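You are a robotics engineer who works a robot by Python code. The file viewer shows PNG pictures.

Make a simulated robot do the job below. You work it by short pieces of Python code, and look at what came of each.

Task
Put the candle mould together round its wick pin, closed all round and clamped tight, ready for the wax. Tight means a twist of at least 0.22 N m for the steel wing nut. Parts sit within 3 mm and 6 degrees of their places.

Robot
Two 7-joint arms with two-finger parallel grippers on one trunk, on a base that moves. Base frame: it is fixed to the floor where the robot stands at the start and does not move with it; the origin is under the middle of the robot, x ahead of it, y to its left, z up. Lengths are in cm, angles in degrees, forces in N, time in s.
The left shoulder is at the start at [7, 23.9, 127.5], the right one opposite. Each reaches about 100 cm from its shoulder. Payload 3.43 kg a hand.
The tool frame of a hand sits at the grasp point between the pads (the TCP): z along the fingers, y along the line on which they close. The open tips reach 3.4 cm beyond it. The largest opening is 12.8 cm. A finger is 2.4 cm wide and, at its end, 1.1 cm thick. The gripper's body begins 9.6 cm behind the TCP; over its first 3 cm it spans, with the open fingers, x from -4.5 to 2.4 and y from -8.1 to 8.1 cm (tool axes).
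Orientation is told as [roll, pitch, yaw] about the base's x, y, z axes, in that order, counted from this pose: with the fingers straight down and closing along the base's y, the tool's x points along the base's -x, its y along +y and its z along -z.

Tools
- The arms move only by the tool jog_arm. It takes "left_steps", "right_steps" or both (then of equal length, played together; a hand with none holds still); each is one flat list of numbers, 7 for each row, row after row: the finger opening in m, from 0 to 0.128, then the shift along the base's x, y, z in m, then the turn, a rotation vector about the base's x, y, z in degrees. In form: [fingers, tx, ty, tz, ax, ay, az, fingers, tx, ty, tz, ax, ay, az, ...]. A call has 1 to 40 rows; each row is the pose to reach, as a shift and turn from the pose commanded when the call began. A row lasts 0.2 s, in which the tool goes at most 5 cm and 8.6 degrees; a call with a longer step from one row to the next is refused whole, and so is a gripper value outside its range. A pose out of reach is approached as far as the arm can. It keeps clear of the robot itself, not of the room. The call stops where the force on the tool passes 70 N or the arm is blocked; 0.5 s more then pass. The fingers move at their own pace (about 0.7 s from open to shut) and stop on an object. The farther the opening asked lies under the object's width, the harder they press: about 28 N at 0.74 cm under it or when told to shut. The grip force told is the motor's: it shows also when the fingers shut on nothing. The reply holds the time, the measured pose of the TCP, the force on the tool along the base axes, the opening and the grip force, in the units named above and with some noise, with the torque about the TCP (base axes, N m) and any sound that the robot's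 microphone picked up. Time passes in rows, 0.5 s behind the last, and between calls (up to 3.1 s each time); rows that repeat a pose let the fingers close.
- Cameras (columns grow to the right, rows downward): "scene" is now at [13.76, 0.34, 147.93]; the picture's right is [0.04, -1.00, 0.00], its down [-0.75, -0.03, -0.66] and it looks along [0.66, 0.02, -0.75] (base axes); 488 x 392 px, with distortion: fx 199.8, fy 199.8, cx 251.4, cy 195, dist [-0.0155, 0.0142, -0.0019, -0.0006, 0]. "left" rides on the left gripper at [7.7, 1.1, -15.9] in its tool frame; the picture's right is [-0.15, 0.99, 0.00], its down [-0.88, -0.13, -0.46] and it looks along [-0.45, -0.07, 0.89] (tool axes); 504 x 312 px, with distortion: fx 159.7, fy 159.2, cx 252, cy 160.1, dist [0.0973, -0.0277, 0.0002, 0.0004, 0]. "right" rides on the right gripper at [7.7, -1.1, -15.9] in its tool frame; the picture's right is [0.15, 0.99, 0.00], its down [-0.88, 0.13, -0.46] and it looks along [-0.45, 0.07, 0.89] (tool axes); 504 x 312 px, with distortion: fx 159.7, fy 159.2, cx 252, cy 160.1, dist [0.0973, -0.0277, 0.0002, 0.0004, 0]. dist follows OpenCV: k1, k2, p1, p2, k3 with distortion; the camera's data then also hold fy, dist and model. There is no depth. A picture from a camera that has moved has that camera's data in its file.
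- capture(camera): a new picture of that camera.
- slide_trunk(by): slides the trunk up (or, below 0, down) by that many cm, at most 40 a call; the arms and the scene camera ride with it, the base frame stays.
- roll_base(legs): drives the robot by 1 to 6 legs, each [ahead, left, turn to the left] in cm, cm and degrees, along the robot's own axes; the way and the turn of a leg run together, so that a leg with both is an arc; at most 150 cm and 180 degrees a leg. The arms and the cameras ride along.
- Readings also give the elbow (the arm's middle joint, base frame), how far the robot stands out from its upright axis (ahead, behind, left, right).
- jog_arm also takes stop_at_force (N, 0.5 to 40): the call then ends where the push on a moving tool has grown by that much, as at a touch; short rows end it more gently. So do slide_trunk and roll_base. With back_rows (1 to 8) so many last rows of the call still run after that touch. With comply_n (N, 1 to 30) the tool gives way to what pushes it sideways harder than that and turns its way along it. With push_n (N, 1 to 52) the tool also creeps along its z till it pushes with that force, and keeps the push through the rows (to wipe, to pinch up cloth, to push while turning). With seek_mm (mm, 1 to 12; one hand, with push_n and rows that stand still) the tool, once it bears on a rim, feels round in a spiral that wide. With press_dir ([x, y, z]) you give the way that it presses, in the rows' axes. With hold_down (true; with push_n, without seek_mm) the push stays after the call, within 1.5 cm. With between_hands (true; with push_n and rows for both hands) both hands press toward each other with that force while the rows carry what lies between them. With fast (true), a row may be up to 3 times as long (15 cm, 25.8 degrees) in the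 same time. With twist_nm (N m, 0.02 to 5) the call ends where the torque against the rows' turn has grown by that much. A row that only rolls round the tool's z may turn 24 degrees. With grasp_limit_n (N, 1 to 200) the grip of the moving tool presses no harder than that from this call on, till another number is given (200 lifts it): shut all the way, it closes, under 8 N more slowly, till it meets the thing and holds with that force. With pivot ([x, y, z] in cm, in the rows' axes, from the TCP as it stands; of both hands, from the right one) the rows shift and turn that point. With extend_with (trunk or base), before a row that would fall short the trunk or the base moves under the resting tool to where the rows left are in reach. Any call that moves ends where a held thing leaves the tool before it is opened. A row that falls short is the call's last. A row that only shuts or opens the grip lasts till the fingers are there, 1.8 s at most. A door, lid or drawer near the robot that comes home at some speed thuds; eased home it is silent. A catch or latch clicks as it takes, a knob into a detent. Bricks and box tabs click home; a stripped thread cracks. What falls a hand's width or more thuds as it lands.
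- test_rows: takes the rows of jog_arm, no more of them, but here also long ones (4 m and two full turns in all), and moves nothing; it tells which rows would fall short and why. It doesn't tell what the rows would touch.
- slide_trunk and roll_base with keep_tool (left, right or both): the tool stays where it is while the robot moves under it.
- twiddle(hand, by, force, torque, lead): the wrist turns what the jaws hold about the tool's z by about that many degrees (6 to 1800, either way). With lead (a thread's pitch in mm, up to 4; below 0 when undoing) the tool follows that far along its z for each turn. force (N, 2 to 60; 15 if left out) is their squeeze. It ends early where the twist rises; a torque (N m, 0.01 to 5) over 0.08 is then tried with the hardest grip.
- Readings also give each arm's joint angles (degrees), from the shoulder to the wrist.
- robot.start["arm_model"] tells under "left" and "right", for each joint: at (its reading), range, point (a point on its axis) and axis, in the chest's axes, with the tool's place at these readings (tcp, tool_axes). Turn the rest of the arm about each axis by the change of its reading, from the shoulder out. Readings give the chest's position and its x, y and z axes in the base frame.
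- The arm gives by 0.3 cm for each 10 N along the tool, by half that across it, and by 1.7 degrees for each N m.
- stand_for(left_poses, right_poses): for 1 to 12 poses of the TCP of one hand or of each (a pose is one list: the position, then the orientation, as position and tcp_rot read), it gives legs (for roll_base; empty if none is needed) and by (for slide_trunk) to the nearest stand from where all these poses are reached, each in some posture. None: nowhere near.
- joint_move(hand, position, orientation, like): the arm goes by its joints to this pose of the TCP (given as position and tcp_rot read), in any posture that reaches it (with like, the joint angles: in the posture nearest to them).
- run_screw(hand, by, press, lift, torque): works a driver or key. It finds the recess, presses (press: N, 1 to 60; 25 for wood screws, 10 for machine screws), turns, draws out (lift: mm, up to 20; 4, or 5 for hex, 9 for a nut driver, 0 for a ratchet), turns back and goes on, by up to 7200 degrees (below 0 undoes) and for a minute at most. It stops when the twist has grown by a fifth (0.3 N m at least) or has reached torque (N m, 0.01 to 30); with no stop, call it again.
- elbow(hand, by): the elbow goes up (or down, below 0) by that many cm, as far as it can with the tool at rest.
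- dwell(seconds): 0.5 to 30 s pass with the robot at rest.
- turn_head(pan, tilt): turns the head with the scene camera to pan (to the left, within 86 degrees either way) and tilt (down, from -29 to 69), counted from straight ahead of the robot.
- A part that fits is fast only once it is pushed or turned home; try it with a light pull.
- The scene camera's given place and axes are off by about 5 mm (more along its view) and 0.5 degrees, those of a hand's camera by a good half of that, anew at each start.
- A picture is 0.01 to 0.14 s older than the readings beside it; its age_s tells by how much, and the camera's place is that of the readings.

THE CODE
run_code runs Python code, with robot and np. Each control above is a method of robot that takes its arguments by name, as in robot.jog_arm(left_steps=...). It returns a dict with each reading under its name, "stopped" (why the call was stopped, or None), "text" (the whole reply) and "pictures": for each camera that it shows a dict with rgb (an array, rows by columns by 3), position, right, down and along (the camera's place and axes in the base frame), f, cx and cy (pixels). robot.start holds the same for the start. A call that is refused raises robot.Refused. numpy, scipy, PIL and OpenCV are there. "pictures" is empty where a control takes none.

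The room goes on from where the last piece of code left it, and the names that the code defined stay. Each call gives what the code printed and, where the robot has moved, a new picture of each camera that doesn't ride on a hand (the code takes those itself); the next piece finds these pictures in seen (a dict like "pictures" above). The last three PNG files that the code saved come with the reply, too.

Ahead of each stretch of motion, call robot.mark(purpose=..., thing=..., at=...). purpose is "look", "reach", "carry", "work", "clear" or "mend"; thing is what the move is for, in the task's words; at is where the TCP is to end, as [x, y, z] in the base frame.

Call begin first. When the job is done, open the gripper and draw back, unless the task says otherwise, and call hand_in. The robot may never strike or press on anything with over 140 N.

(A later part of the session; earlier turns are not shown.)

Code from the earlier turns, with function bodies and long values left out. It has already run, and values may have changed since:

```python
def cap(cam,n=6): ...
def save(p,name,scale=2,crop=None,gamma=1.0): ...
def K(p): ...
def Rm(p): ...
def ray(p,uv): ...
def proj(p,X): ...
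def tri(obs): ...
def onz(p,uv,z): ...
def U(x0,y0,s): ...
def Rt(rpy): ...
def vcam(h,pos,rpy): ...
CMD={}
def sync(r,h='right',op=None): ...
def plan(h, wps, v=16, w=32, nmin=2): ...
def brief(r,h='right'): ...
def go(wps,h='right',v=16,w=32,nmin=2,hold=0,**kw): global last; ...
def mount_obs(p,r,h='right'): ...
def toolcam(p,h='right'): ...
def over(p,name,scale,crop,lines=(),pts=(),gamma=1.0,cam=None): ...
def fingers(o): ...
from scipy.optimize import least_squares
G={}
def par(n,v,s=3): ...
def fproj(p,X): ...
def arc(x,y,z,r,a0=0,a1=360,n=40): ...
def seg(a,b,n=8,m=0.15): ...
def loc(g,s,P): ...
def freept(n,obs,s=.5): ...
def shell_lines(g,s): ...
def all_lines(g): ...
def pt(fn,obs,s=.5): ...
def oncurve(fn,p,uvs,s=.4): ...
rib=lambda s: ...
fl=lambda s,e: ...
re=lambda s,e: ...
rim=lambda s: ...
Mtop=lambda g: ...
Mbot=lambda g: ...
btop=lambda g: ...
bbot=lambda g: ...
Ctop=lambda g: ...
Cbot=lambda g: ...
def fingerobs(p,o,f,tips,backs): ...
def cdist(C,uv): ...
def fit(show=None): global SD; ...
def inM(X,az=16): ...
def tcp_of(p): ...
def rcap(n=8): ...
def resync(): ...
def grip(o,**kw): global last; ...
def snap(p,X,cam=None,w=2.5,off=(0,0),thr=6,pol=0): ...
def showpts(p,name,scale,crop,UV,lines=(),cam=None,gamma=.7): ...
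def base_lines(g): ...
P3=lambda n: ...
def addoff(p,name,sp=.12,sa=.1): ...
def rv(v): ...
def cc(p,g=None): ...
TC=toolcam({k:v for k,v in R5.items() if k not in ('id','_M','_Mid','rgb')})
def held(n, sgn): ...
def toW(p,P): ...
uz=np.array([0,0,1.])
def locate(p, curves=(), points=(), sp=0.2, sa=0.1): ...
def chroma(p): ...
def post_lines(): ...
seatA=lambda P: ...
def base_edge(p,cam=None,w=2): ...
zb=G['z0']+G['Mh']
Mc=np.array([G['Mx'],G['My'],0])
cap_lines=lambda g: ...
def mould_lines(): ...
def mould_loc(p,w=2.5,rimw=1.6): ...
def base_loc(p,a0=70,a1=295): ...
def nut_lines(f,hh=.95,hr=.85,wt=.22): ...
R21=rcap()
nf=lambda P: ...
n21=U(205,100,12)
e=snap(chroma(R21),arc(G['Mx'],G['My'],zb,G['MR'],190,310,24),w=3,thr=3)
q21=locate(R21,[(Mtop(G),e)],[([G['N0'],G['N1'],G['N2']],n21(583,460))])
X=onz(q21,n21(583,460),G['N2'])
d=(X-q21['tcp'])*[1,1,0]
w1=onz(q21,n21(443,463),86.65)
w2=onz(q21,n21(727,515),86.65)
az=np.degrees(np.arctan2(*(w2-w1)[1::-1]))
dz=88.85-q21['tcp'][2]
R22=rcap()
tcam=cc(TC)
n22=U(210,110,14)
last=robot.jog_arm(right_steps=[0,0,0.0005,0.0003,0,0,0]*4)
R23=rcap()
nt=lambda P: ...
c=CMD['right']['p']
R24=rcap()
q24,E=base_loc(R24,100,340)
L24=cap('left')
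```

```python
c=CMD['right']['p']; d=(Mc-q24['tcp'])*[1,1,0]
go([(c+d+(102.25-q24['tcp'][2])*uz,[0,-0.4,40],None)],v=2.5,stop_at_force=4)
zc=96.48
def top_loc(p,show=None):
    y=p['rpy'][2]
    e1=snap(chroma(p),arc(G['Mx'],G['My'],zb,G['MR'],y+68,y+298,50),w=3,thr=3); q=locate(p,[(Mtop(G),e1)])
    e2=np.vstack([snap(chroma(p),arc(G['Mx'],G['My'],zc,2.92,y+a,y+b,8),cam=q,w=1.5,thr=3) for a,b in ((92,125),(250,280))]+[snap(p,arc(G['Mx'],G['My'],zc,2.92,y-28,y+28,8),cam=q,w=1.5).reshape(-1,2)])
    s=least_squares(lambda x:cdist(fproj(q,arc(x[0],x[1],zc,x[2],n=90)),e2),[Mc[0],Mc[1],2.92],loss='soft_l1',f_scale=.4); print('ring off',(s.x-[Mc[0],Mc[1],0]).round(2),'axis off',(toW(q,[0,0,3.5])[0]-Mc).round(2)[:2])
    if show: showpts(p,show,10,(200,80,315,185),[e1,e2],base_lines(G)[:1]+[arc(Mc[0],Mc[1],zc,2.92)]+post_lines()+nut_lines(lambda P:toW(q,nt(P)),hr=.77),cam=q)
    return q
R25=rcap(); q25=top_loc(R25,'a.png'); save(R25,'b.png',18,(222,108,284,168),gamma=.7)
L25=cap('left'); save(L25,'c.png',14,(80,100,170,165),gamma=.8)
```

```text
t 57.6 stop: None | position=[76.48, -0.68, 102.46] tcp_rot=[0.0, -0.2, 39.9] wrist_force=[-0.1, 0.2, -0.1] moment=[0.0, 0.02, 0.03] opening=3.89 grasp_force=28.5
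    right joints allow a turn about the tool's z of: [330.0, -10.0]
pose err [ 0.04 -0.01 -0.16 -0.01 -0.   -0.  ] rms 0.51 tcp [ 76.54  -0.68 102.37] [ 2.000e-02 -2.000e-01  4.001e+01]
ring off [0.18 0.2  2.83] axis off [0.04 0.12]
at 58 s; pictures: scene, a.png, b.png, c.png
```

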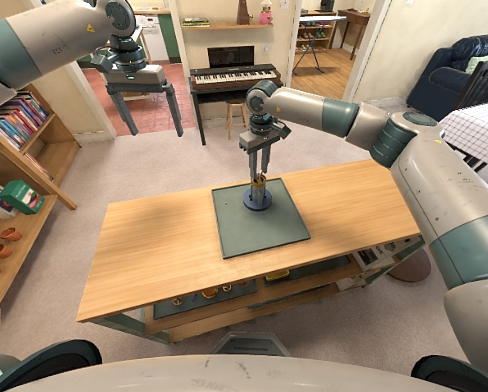

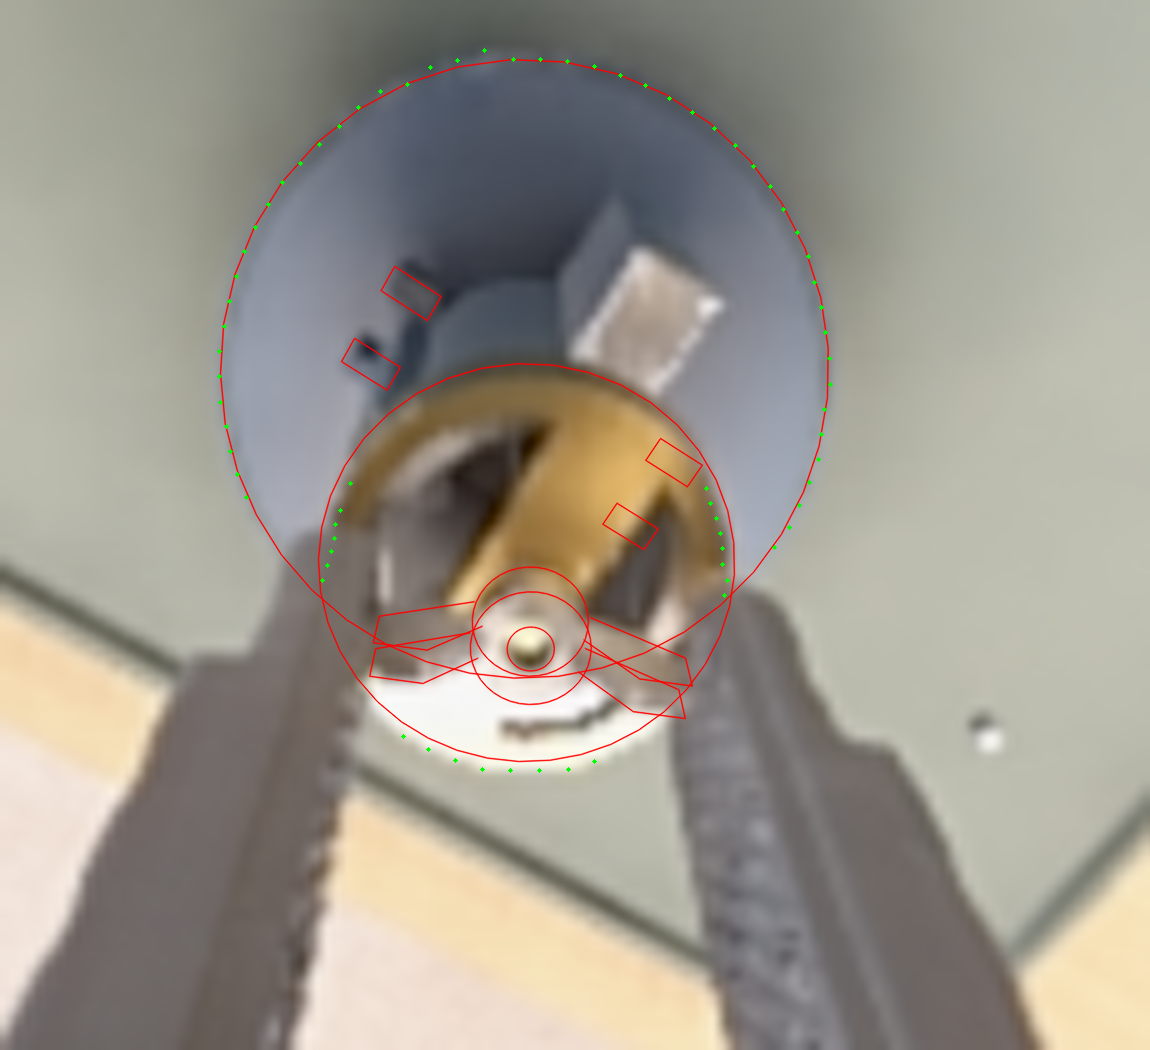

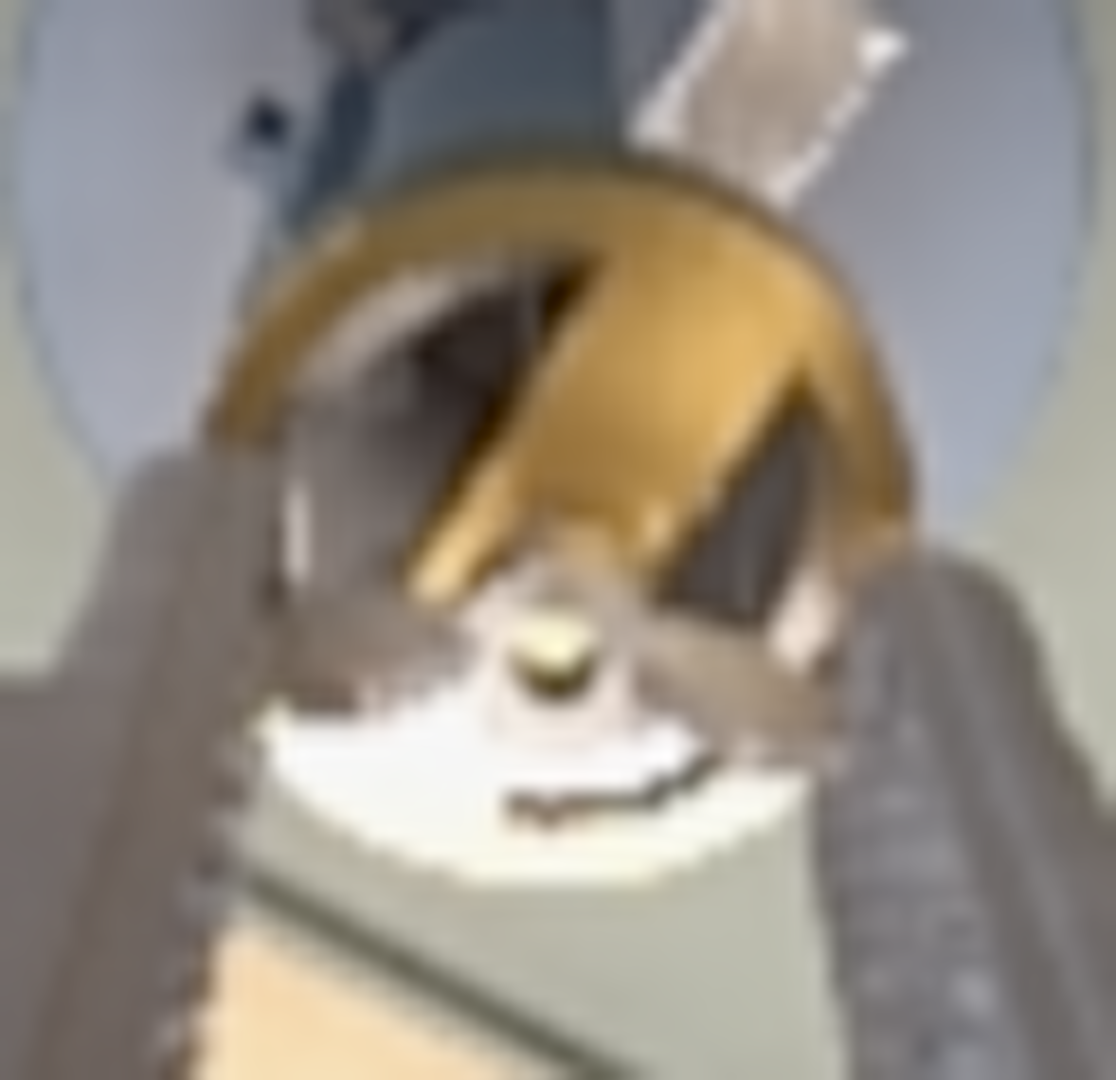

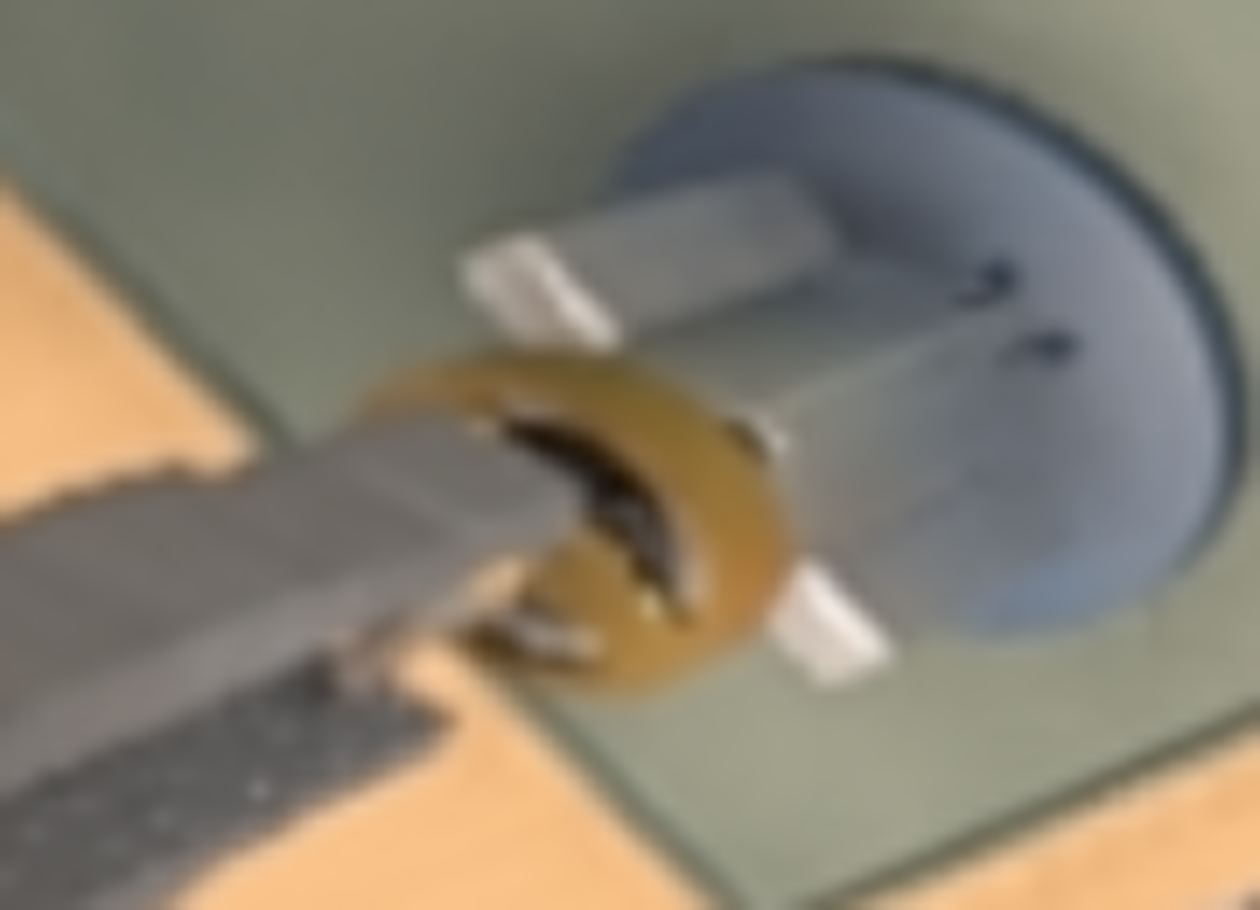

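```python
c=CMD['right']['p']
go([(c+[0,-0.08,-0.2],None,None),(c+[0,-0.08,-1.3],None,None)],v=0.9,stop_at_force=3)
R26=rcap(); q26=top_loc(R26,'a.png'); save(R26,'b.png',18,(222,108,284,168),gamma=.9)
L26=cap('left'); save(L26,'c.png',14,(80,100,170,165),gamma=.8)
```

```text
t 59.5 stop: stopped in row 7 (right hand): the force on the tool changed by as much as was asked; the commanded pose now lies on the row's line, as far along as the tool got | position=[76.42, -0.76, 101.85] tcp_rot=[0.0, -0.2, 39.9] wrist_force=[-0.2, 0.5, -0.4] moment=[-0.01, -0.02, 0.01] opening=3.89 grasp_force=27.5
    right joints allow a turn about the tool's z of: [330.0, -10.0]
    stopped in row 7 (right hand): the force on the tool changed by as much as was asked; the commanded pose now lies on the row's line, as far along as the tool got
pose err [ 0.08  0.04 -0.01 -0.   -0.01 -0.  ] rms 0.32 tcp [ 76.47  -0.78 101.82] [ 0.13 -0.12 39.98]
ring off [0.19 0.16 2.86] axis off [-0.03  0.02]
at 60 s; pictures: scene, a.png, b.png, c.png
```

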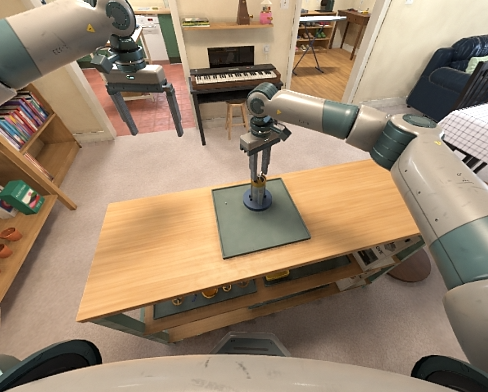

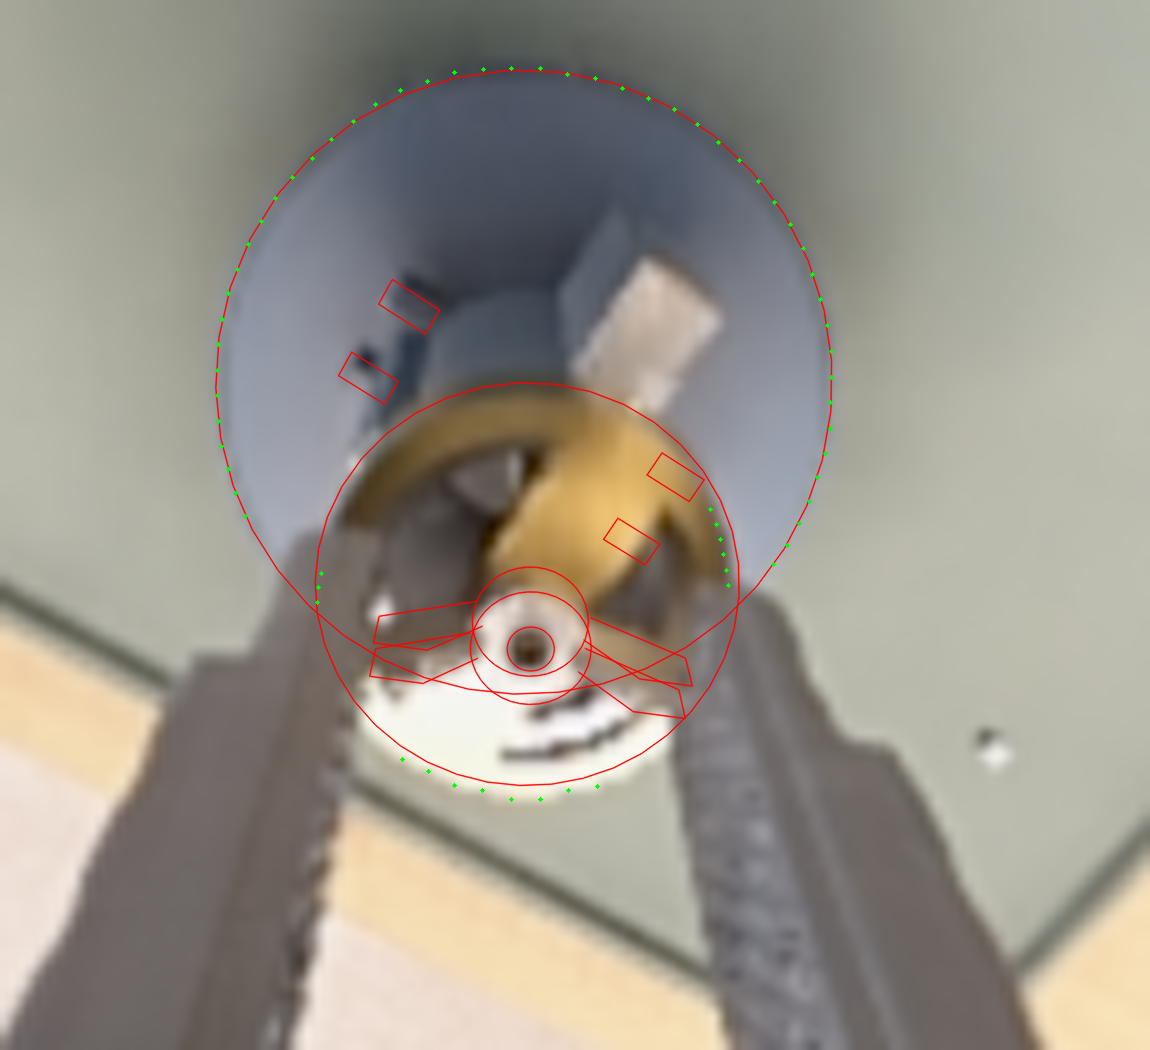

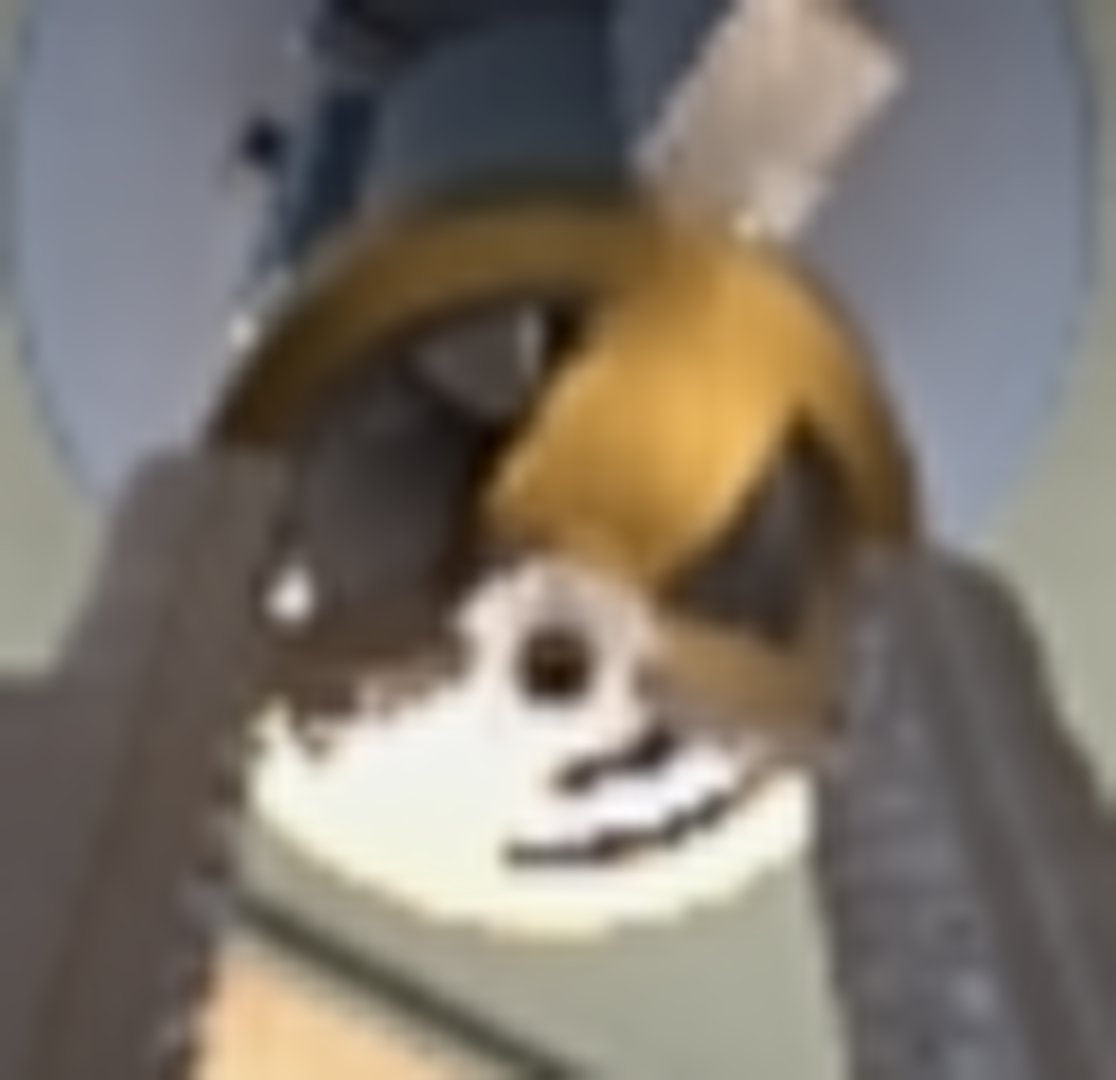

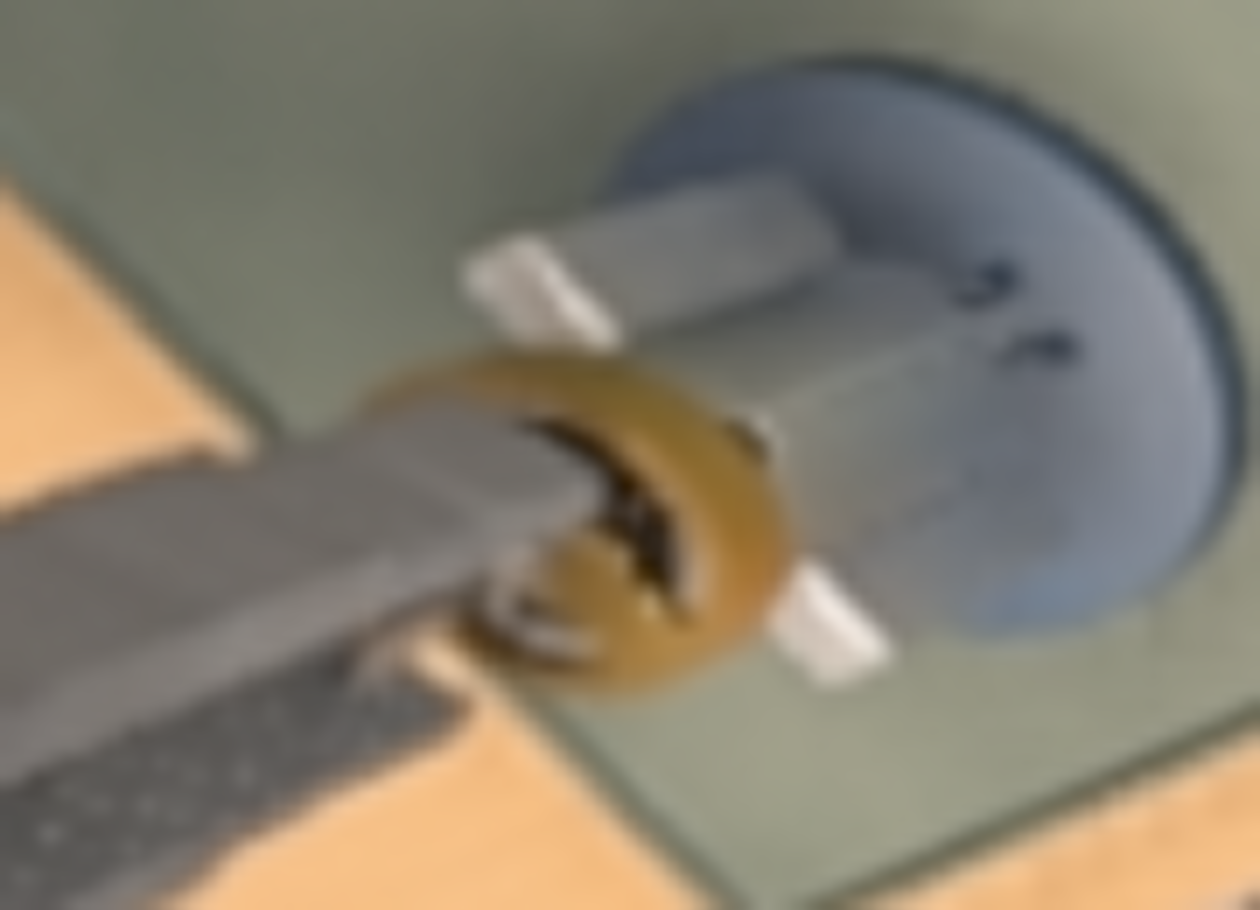

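```python
robot.mark(purpose='work',thing='steel wing nut',at=[76.5,-0.8,101.0])
def turn(deg,o=0,step=16,d=(0,0,0),dfirst=False,hold=0,**kw):
    global last
    n=int(np.ceil(abs(deg)/step))+1; sp=np.ones(n); sp[0]=sp[-1]=.5; s=np.cumsum(sp)/sp.sum()
    rows=[[o/100,*(np.array(d)/100*(1 if dfirst else t)),0,0,deg*t] for t in s]
    if dfirst: rows=[[o/100,*(np.array(d)/100),0,0,0]]+rows
    rows+=rows[-1:]*hold
    last=robot.jog_arm(right_steps=[float(x) for r in rows for x in r],**kw); brief(last); return last
r=turn(-170,d=(0.07,0.04,0),dfirst=True,push_n=4,twist_nm=0.2)
R27=rcap(); q27=top_loc(R27,'a.png'); save(R27,'b.png',18,(222,108,284,168),gamma=.9)
L27=cap('left'); save(L27,'c.png',14,(80,100,170,165),gamma=.8)
```

```text
t 62.7 stop: None | position=[76.46, -0.68, 101.59] tcp_rot=[0.0, -0.1, -129.7] wrist_force=[-1.2, 3.4, 3.0] moment=[-0.04, -0.01, 0.02] opening=3.89 grasp_force=28.4
    right joints allow a turn about the tool's z of: [160.0, -180.0]
pose err [-0.01 -0.13  0.02 -0.01 -0.    0.  ] rms 0.32 tcp [ 76.5   -0.87 101.52] [ 9.0000e-02 -1.9000e-01 -1.2967e+02]
ring off [ 0.03 -0.12  2.96] axis off [-0.01 -0.1 ]
at 63 s; pictures: scene, a.png, b.png, c.png
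```

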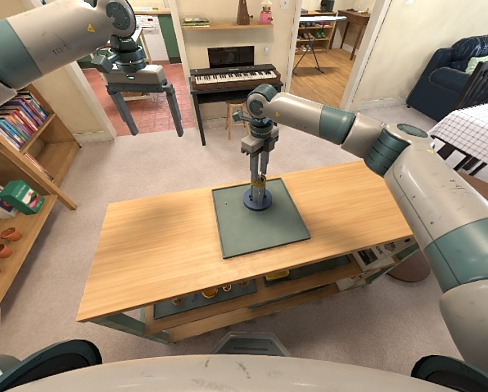

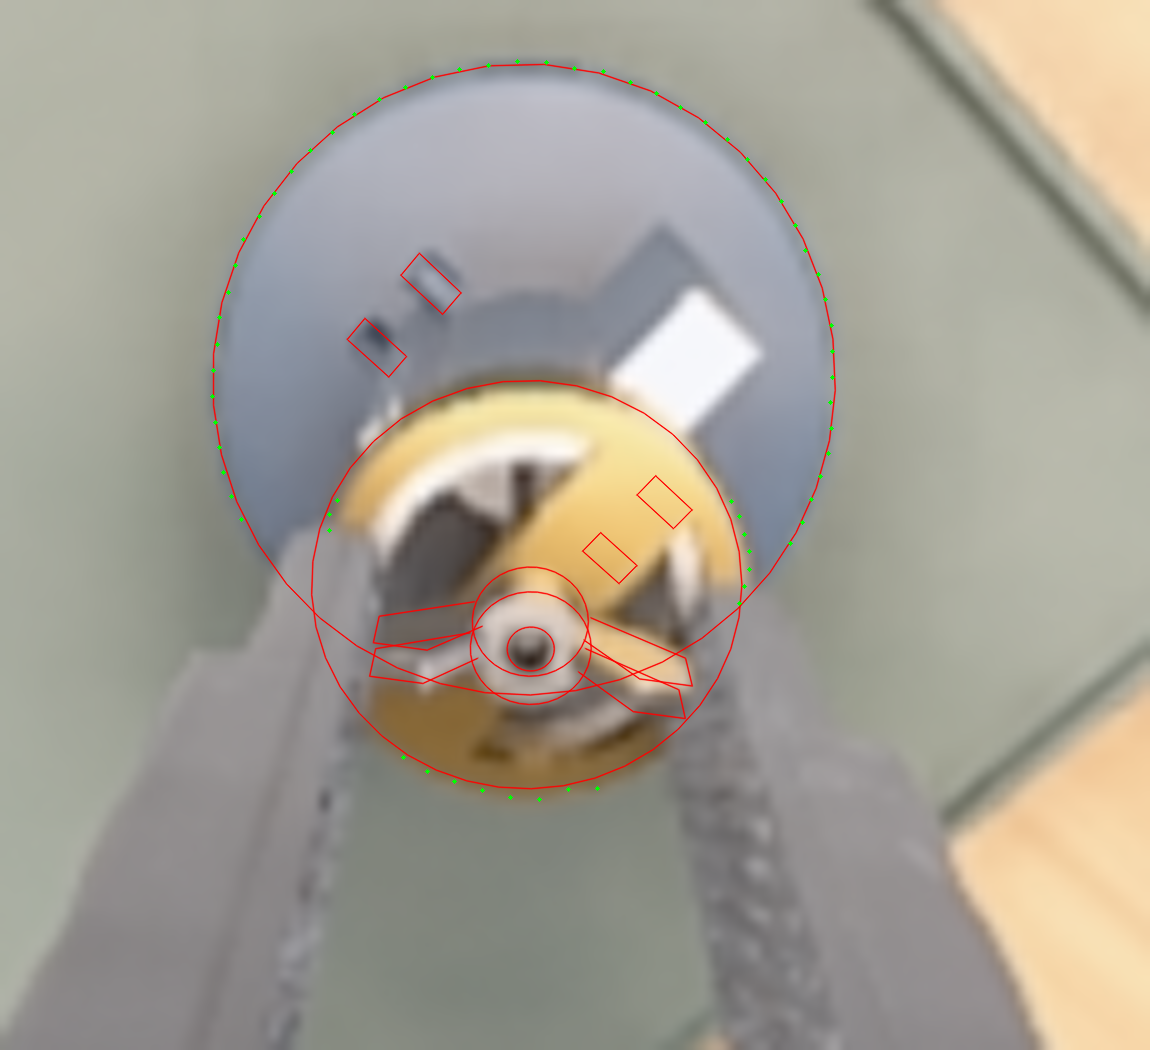

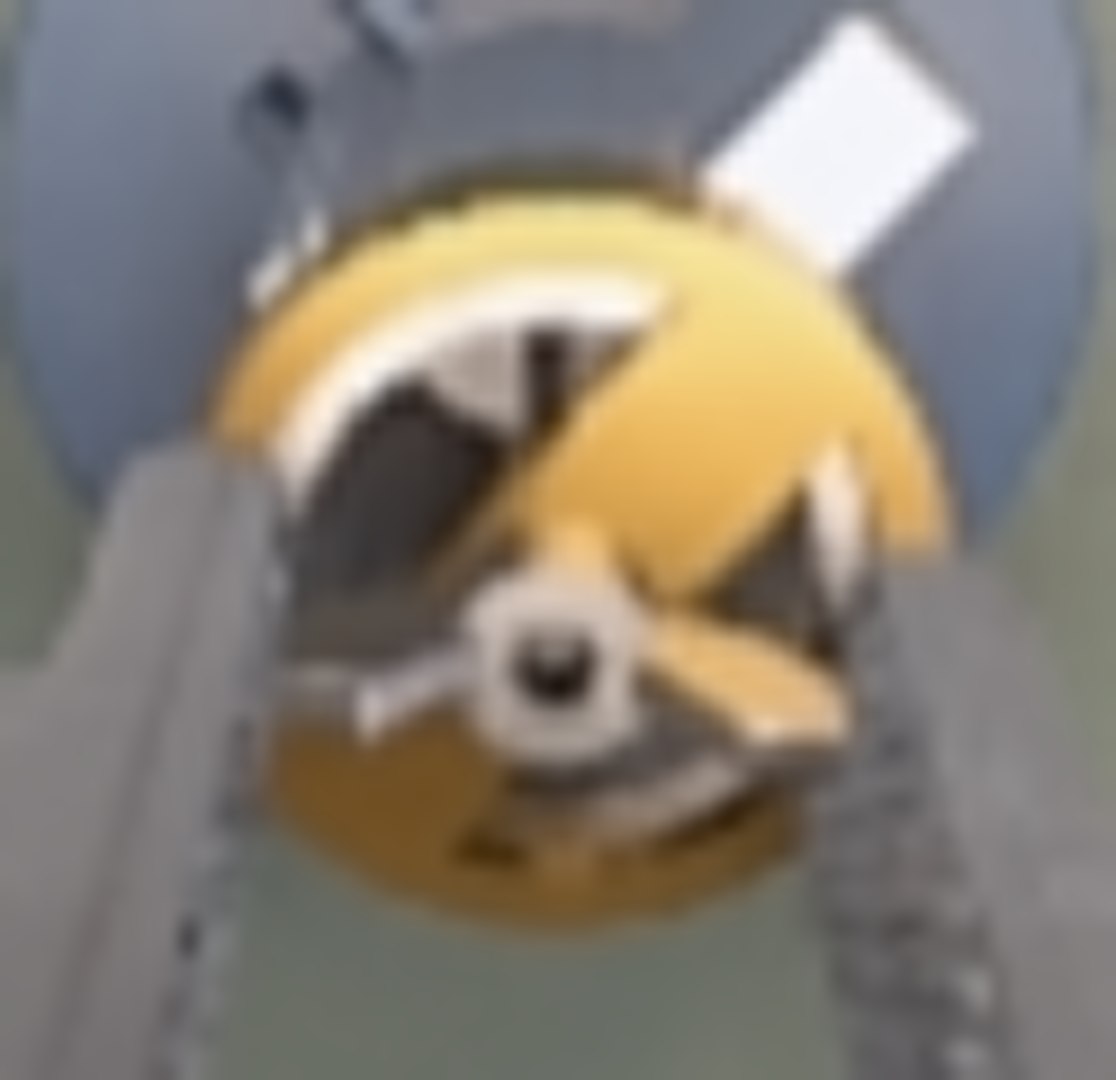

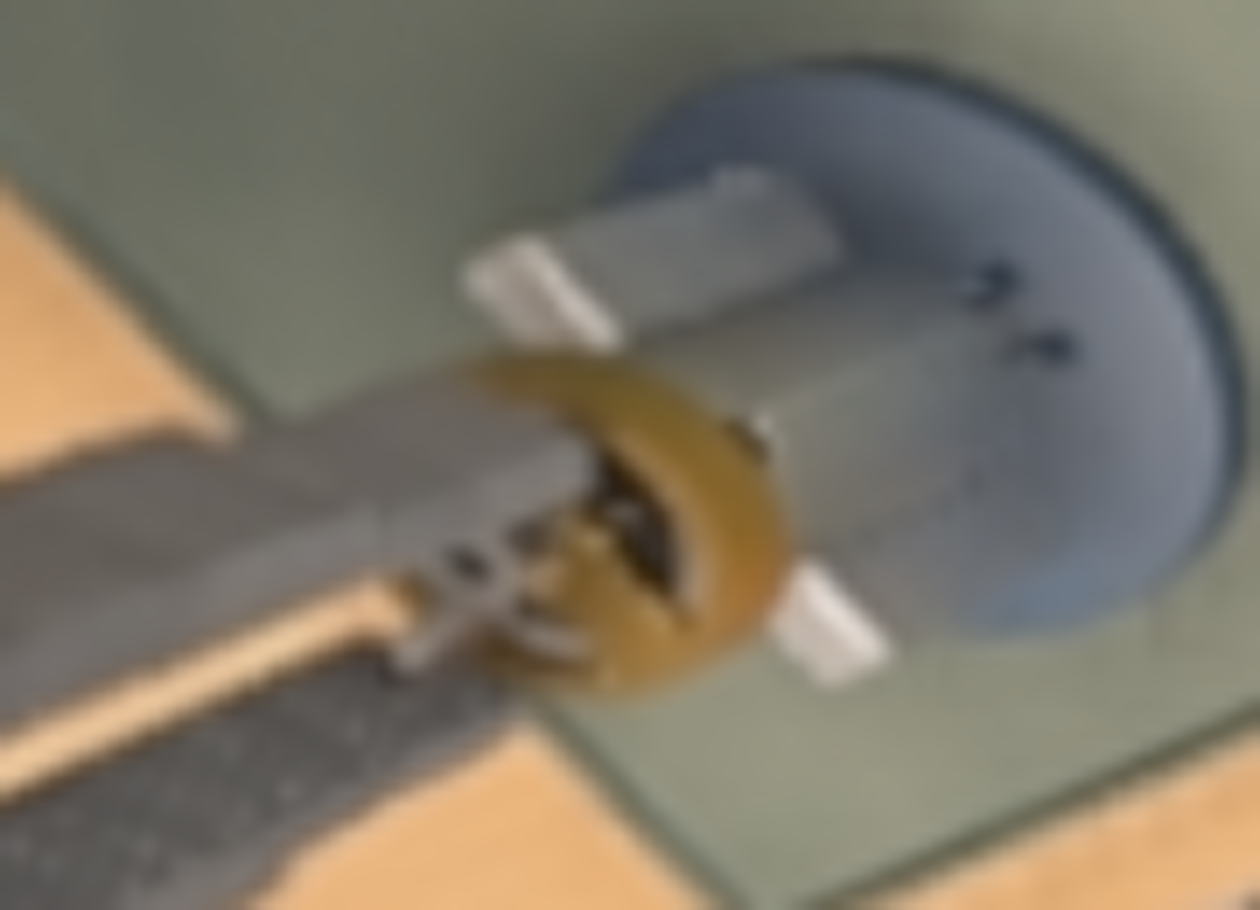

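```python
r=turn(-140,d=(-0.01,0.03,0),push_n=4,twist_nm=0.2)
R28=rcap(); q28=top_loc(R28,'a.png')
last=robot.jog_arm(right_steps=sum([[0,0,0,z/100,0,0,0] for z in (.07,.14,.21,.28,.28,.28)],[]),stop_at_force=9); brief(last)
R29=rcap(); q29=top_loc(R29,'b.png')
L29=cap('left'); save(L29,'c.png',14,(80,100,170,165),gamma=.8)
```

```text
t 65.3 stop: None | position=[76.47, -0.67, 101.55] tcp_rot=[0.1, -0.3, 90.2] wrist_force=[-1.4, 2.0, 3.3] moment=[0.0, 0.02, 0.03] opening=3.89 grasp_force=28.1
    right joints allow a turn about the tool's z of: [20.0, -320.0]
pose err [ 0.01 -0.06  0.   -0.01 -0.   -0.  ] rms 0.42 tcp [ 76.43  -0.71 101.42] [ 0.11 -0.18 90.28]
ring off [-0.02  0.23  2.86] axis off [-0.07  0.08]
t 66.7 stop: None | position=[76.48, -0.68, 101.55] tcp_rot=[0.1, -0.2, 90.1] wrist_force=[-0.8, 2.6, -2.1] moment=[0.03, -0.03, -0.06] opening=3.89 grasp_force=28.3
    left_mean force: [0.19, -0.23, 0.28]
    right_mean force: [-1.52, 2.34, -1.88]
    right joints allow a turn about the tool's z of: [20.0, -320.0]
pose err [ 0.02 -0.05 -0.   -0.01 -0.   -0.  ] rms 0.43 tcp [ 76.44  -0.71 101.41] [ 0.14 -0.19 90.17]
ring off [-0.    0.22  2.86] axis off [-0.07  0.09]
at 67 s; pictures: scene, a.png, b.png, c.png
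```

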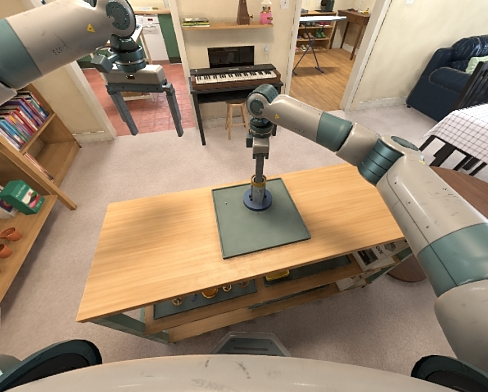

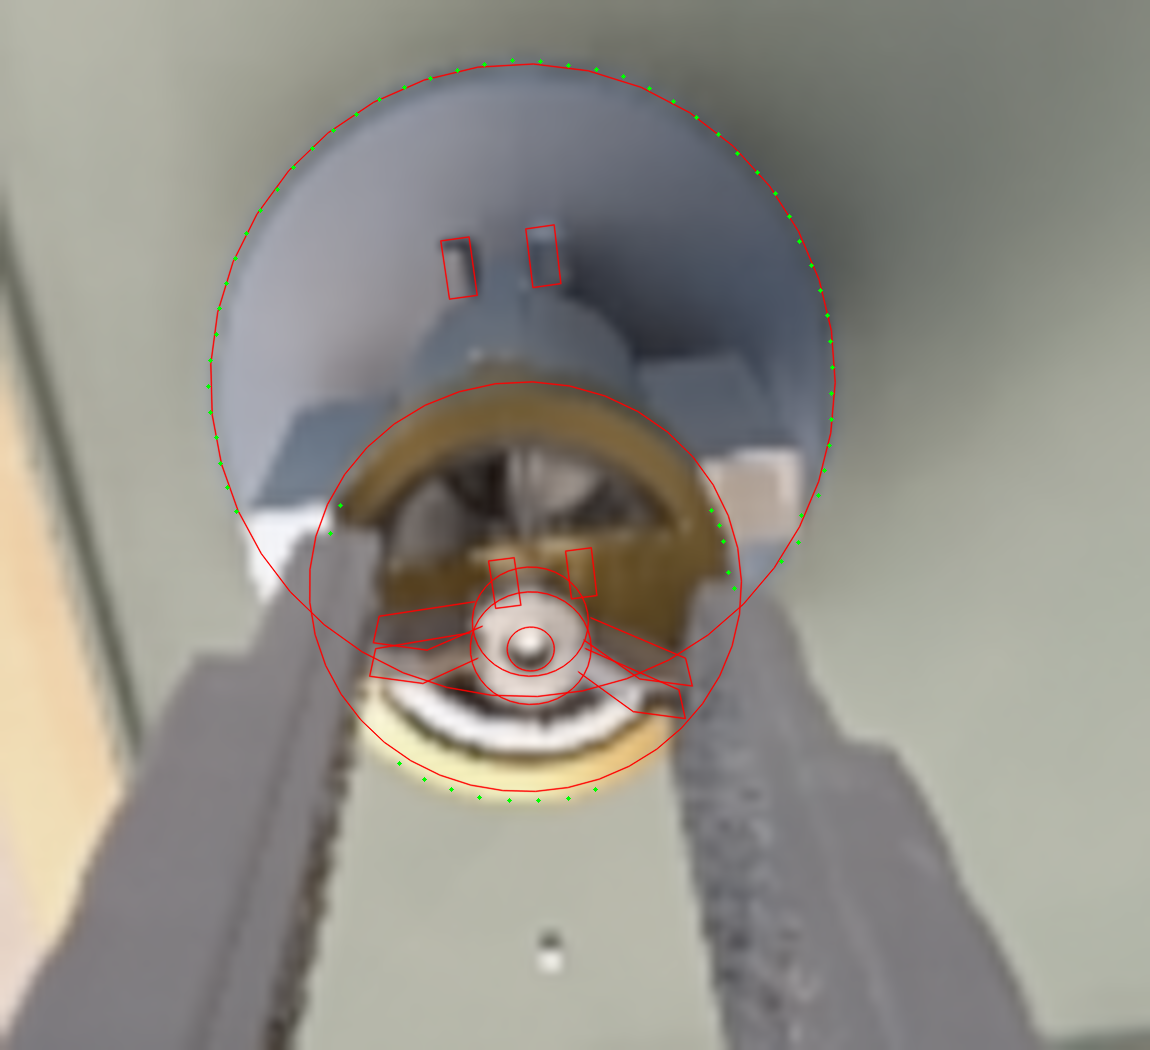

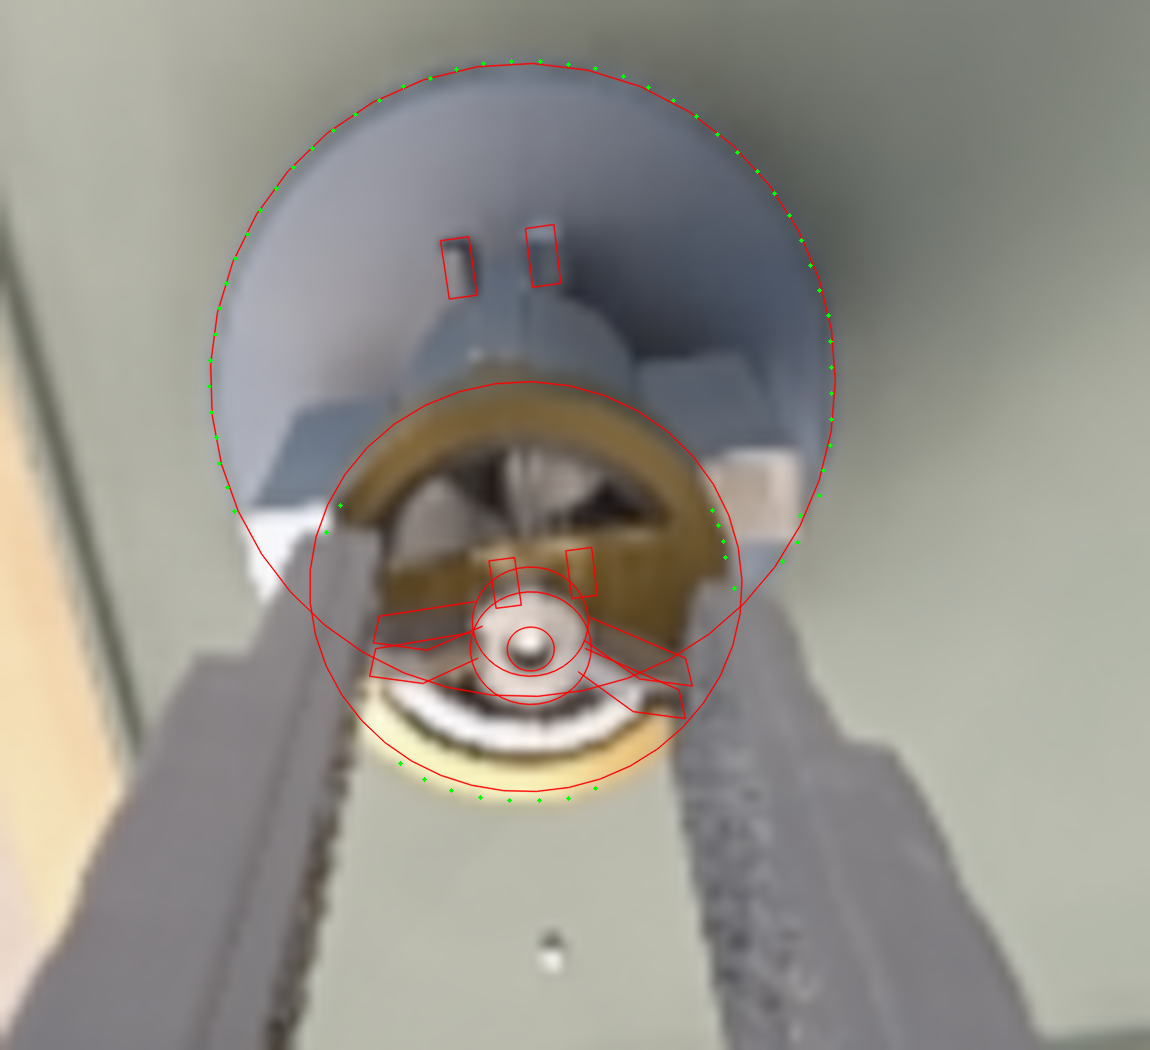

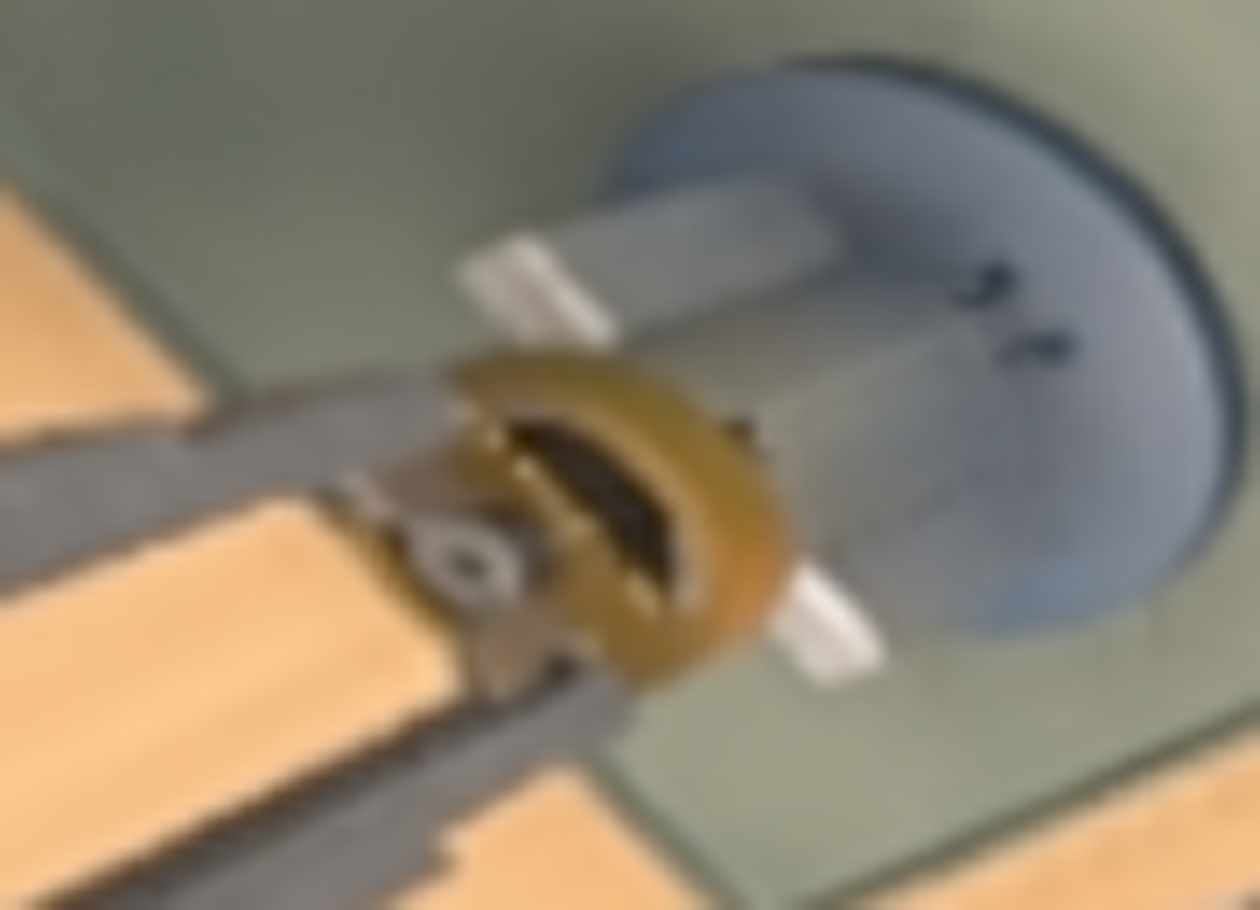

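```python
def back(deg=180,d=(0,0,0),o=5.2):
    global last
    n=int(np.ceil(abs(deg)/23))+1; sp=np.ones(n); sp[0]=sp[-1]=.5; s=np.cumsum(sp)/sp.sum()
    rows=[[o/100,0,0,0,0,0,0]]+[[o/100,*(np.array(d)/100*t),0,0,deg*t] for t in s]
    last=robot.jog_arm(right_steps=[float(x) for r in rows for x in r]); brief(last); return last
def stroke(deg=-180,step=14,d=(0,0,-0.05),tw=0.13):
    global last
    n=int(np.ceil(abs(deg)/step))+1; sp=np.ones(n); sp[0]=sp[-1]=.5; s=np.cumsum(sp)/sp.sum()
    rows=[[0]*7]+[[0,*(np.array(d)/100*t),0,0,deg*t] for t in s]
    last=robot.jog_arm(right_steps=[float(x) for r in rows for x in r],twist_nm=tw); brief(last); return last
back(180,(-0.025,0.04,-0.12))
R30=rcap(); q30=top_loc(R30,'a.png'); save(R30,'b.png',18,(222,108,284,168),gamma=.9)
L30=cap('left'); save(L30,'c.png',14,(80,100,170,165),gamma=.8)
```

```text
t 69.5 stop: None | position=[76.48, -0.89, 101.6] tcp_rot=[0.1, -0.1, -89.8] wrist_force=[0.0, 0.0, 0.8] moment=[0.0, -0.01, -0.02] opening=5.17 grasp_force=0.2
    right joints allow a turn about the tool's z of: [200.0, -140.0]
pose err [ 0.01 -0.16 -0.13 -0.01  0.   -0.  ] rms 0.49 tcp [ 76.54  -0.92 101.43] [-2.00e-02 -2.10e-01 -8.97e+01]
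ring off [ 0.09 -0.13  2.9 ] axis off [ 0.03 -0.15]
at 69 s; pictures: scene, a.png, b.png, c.png
```

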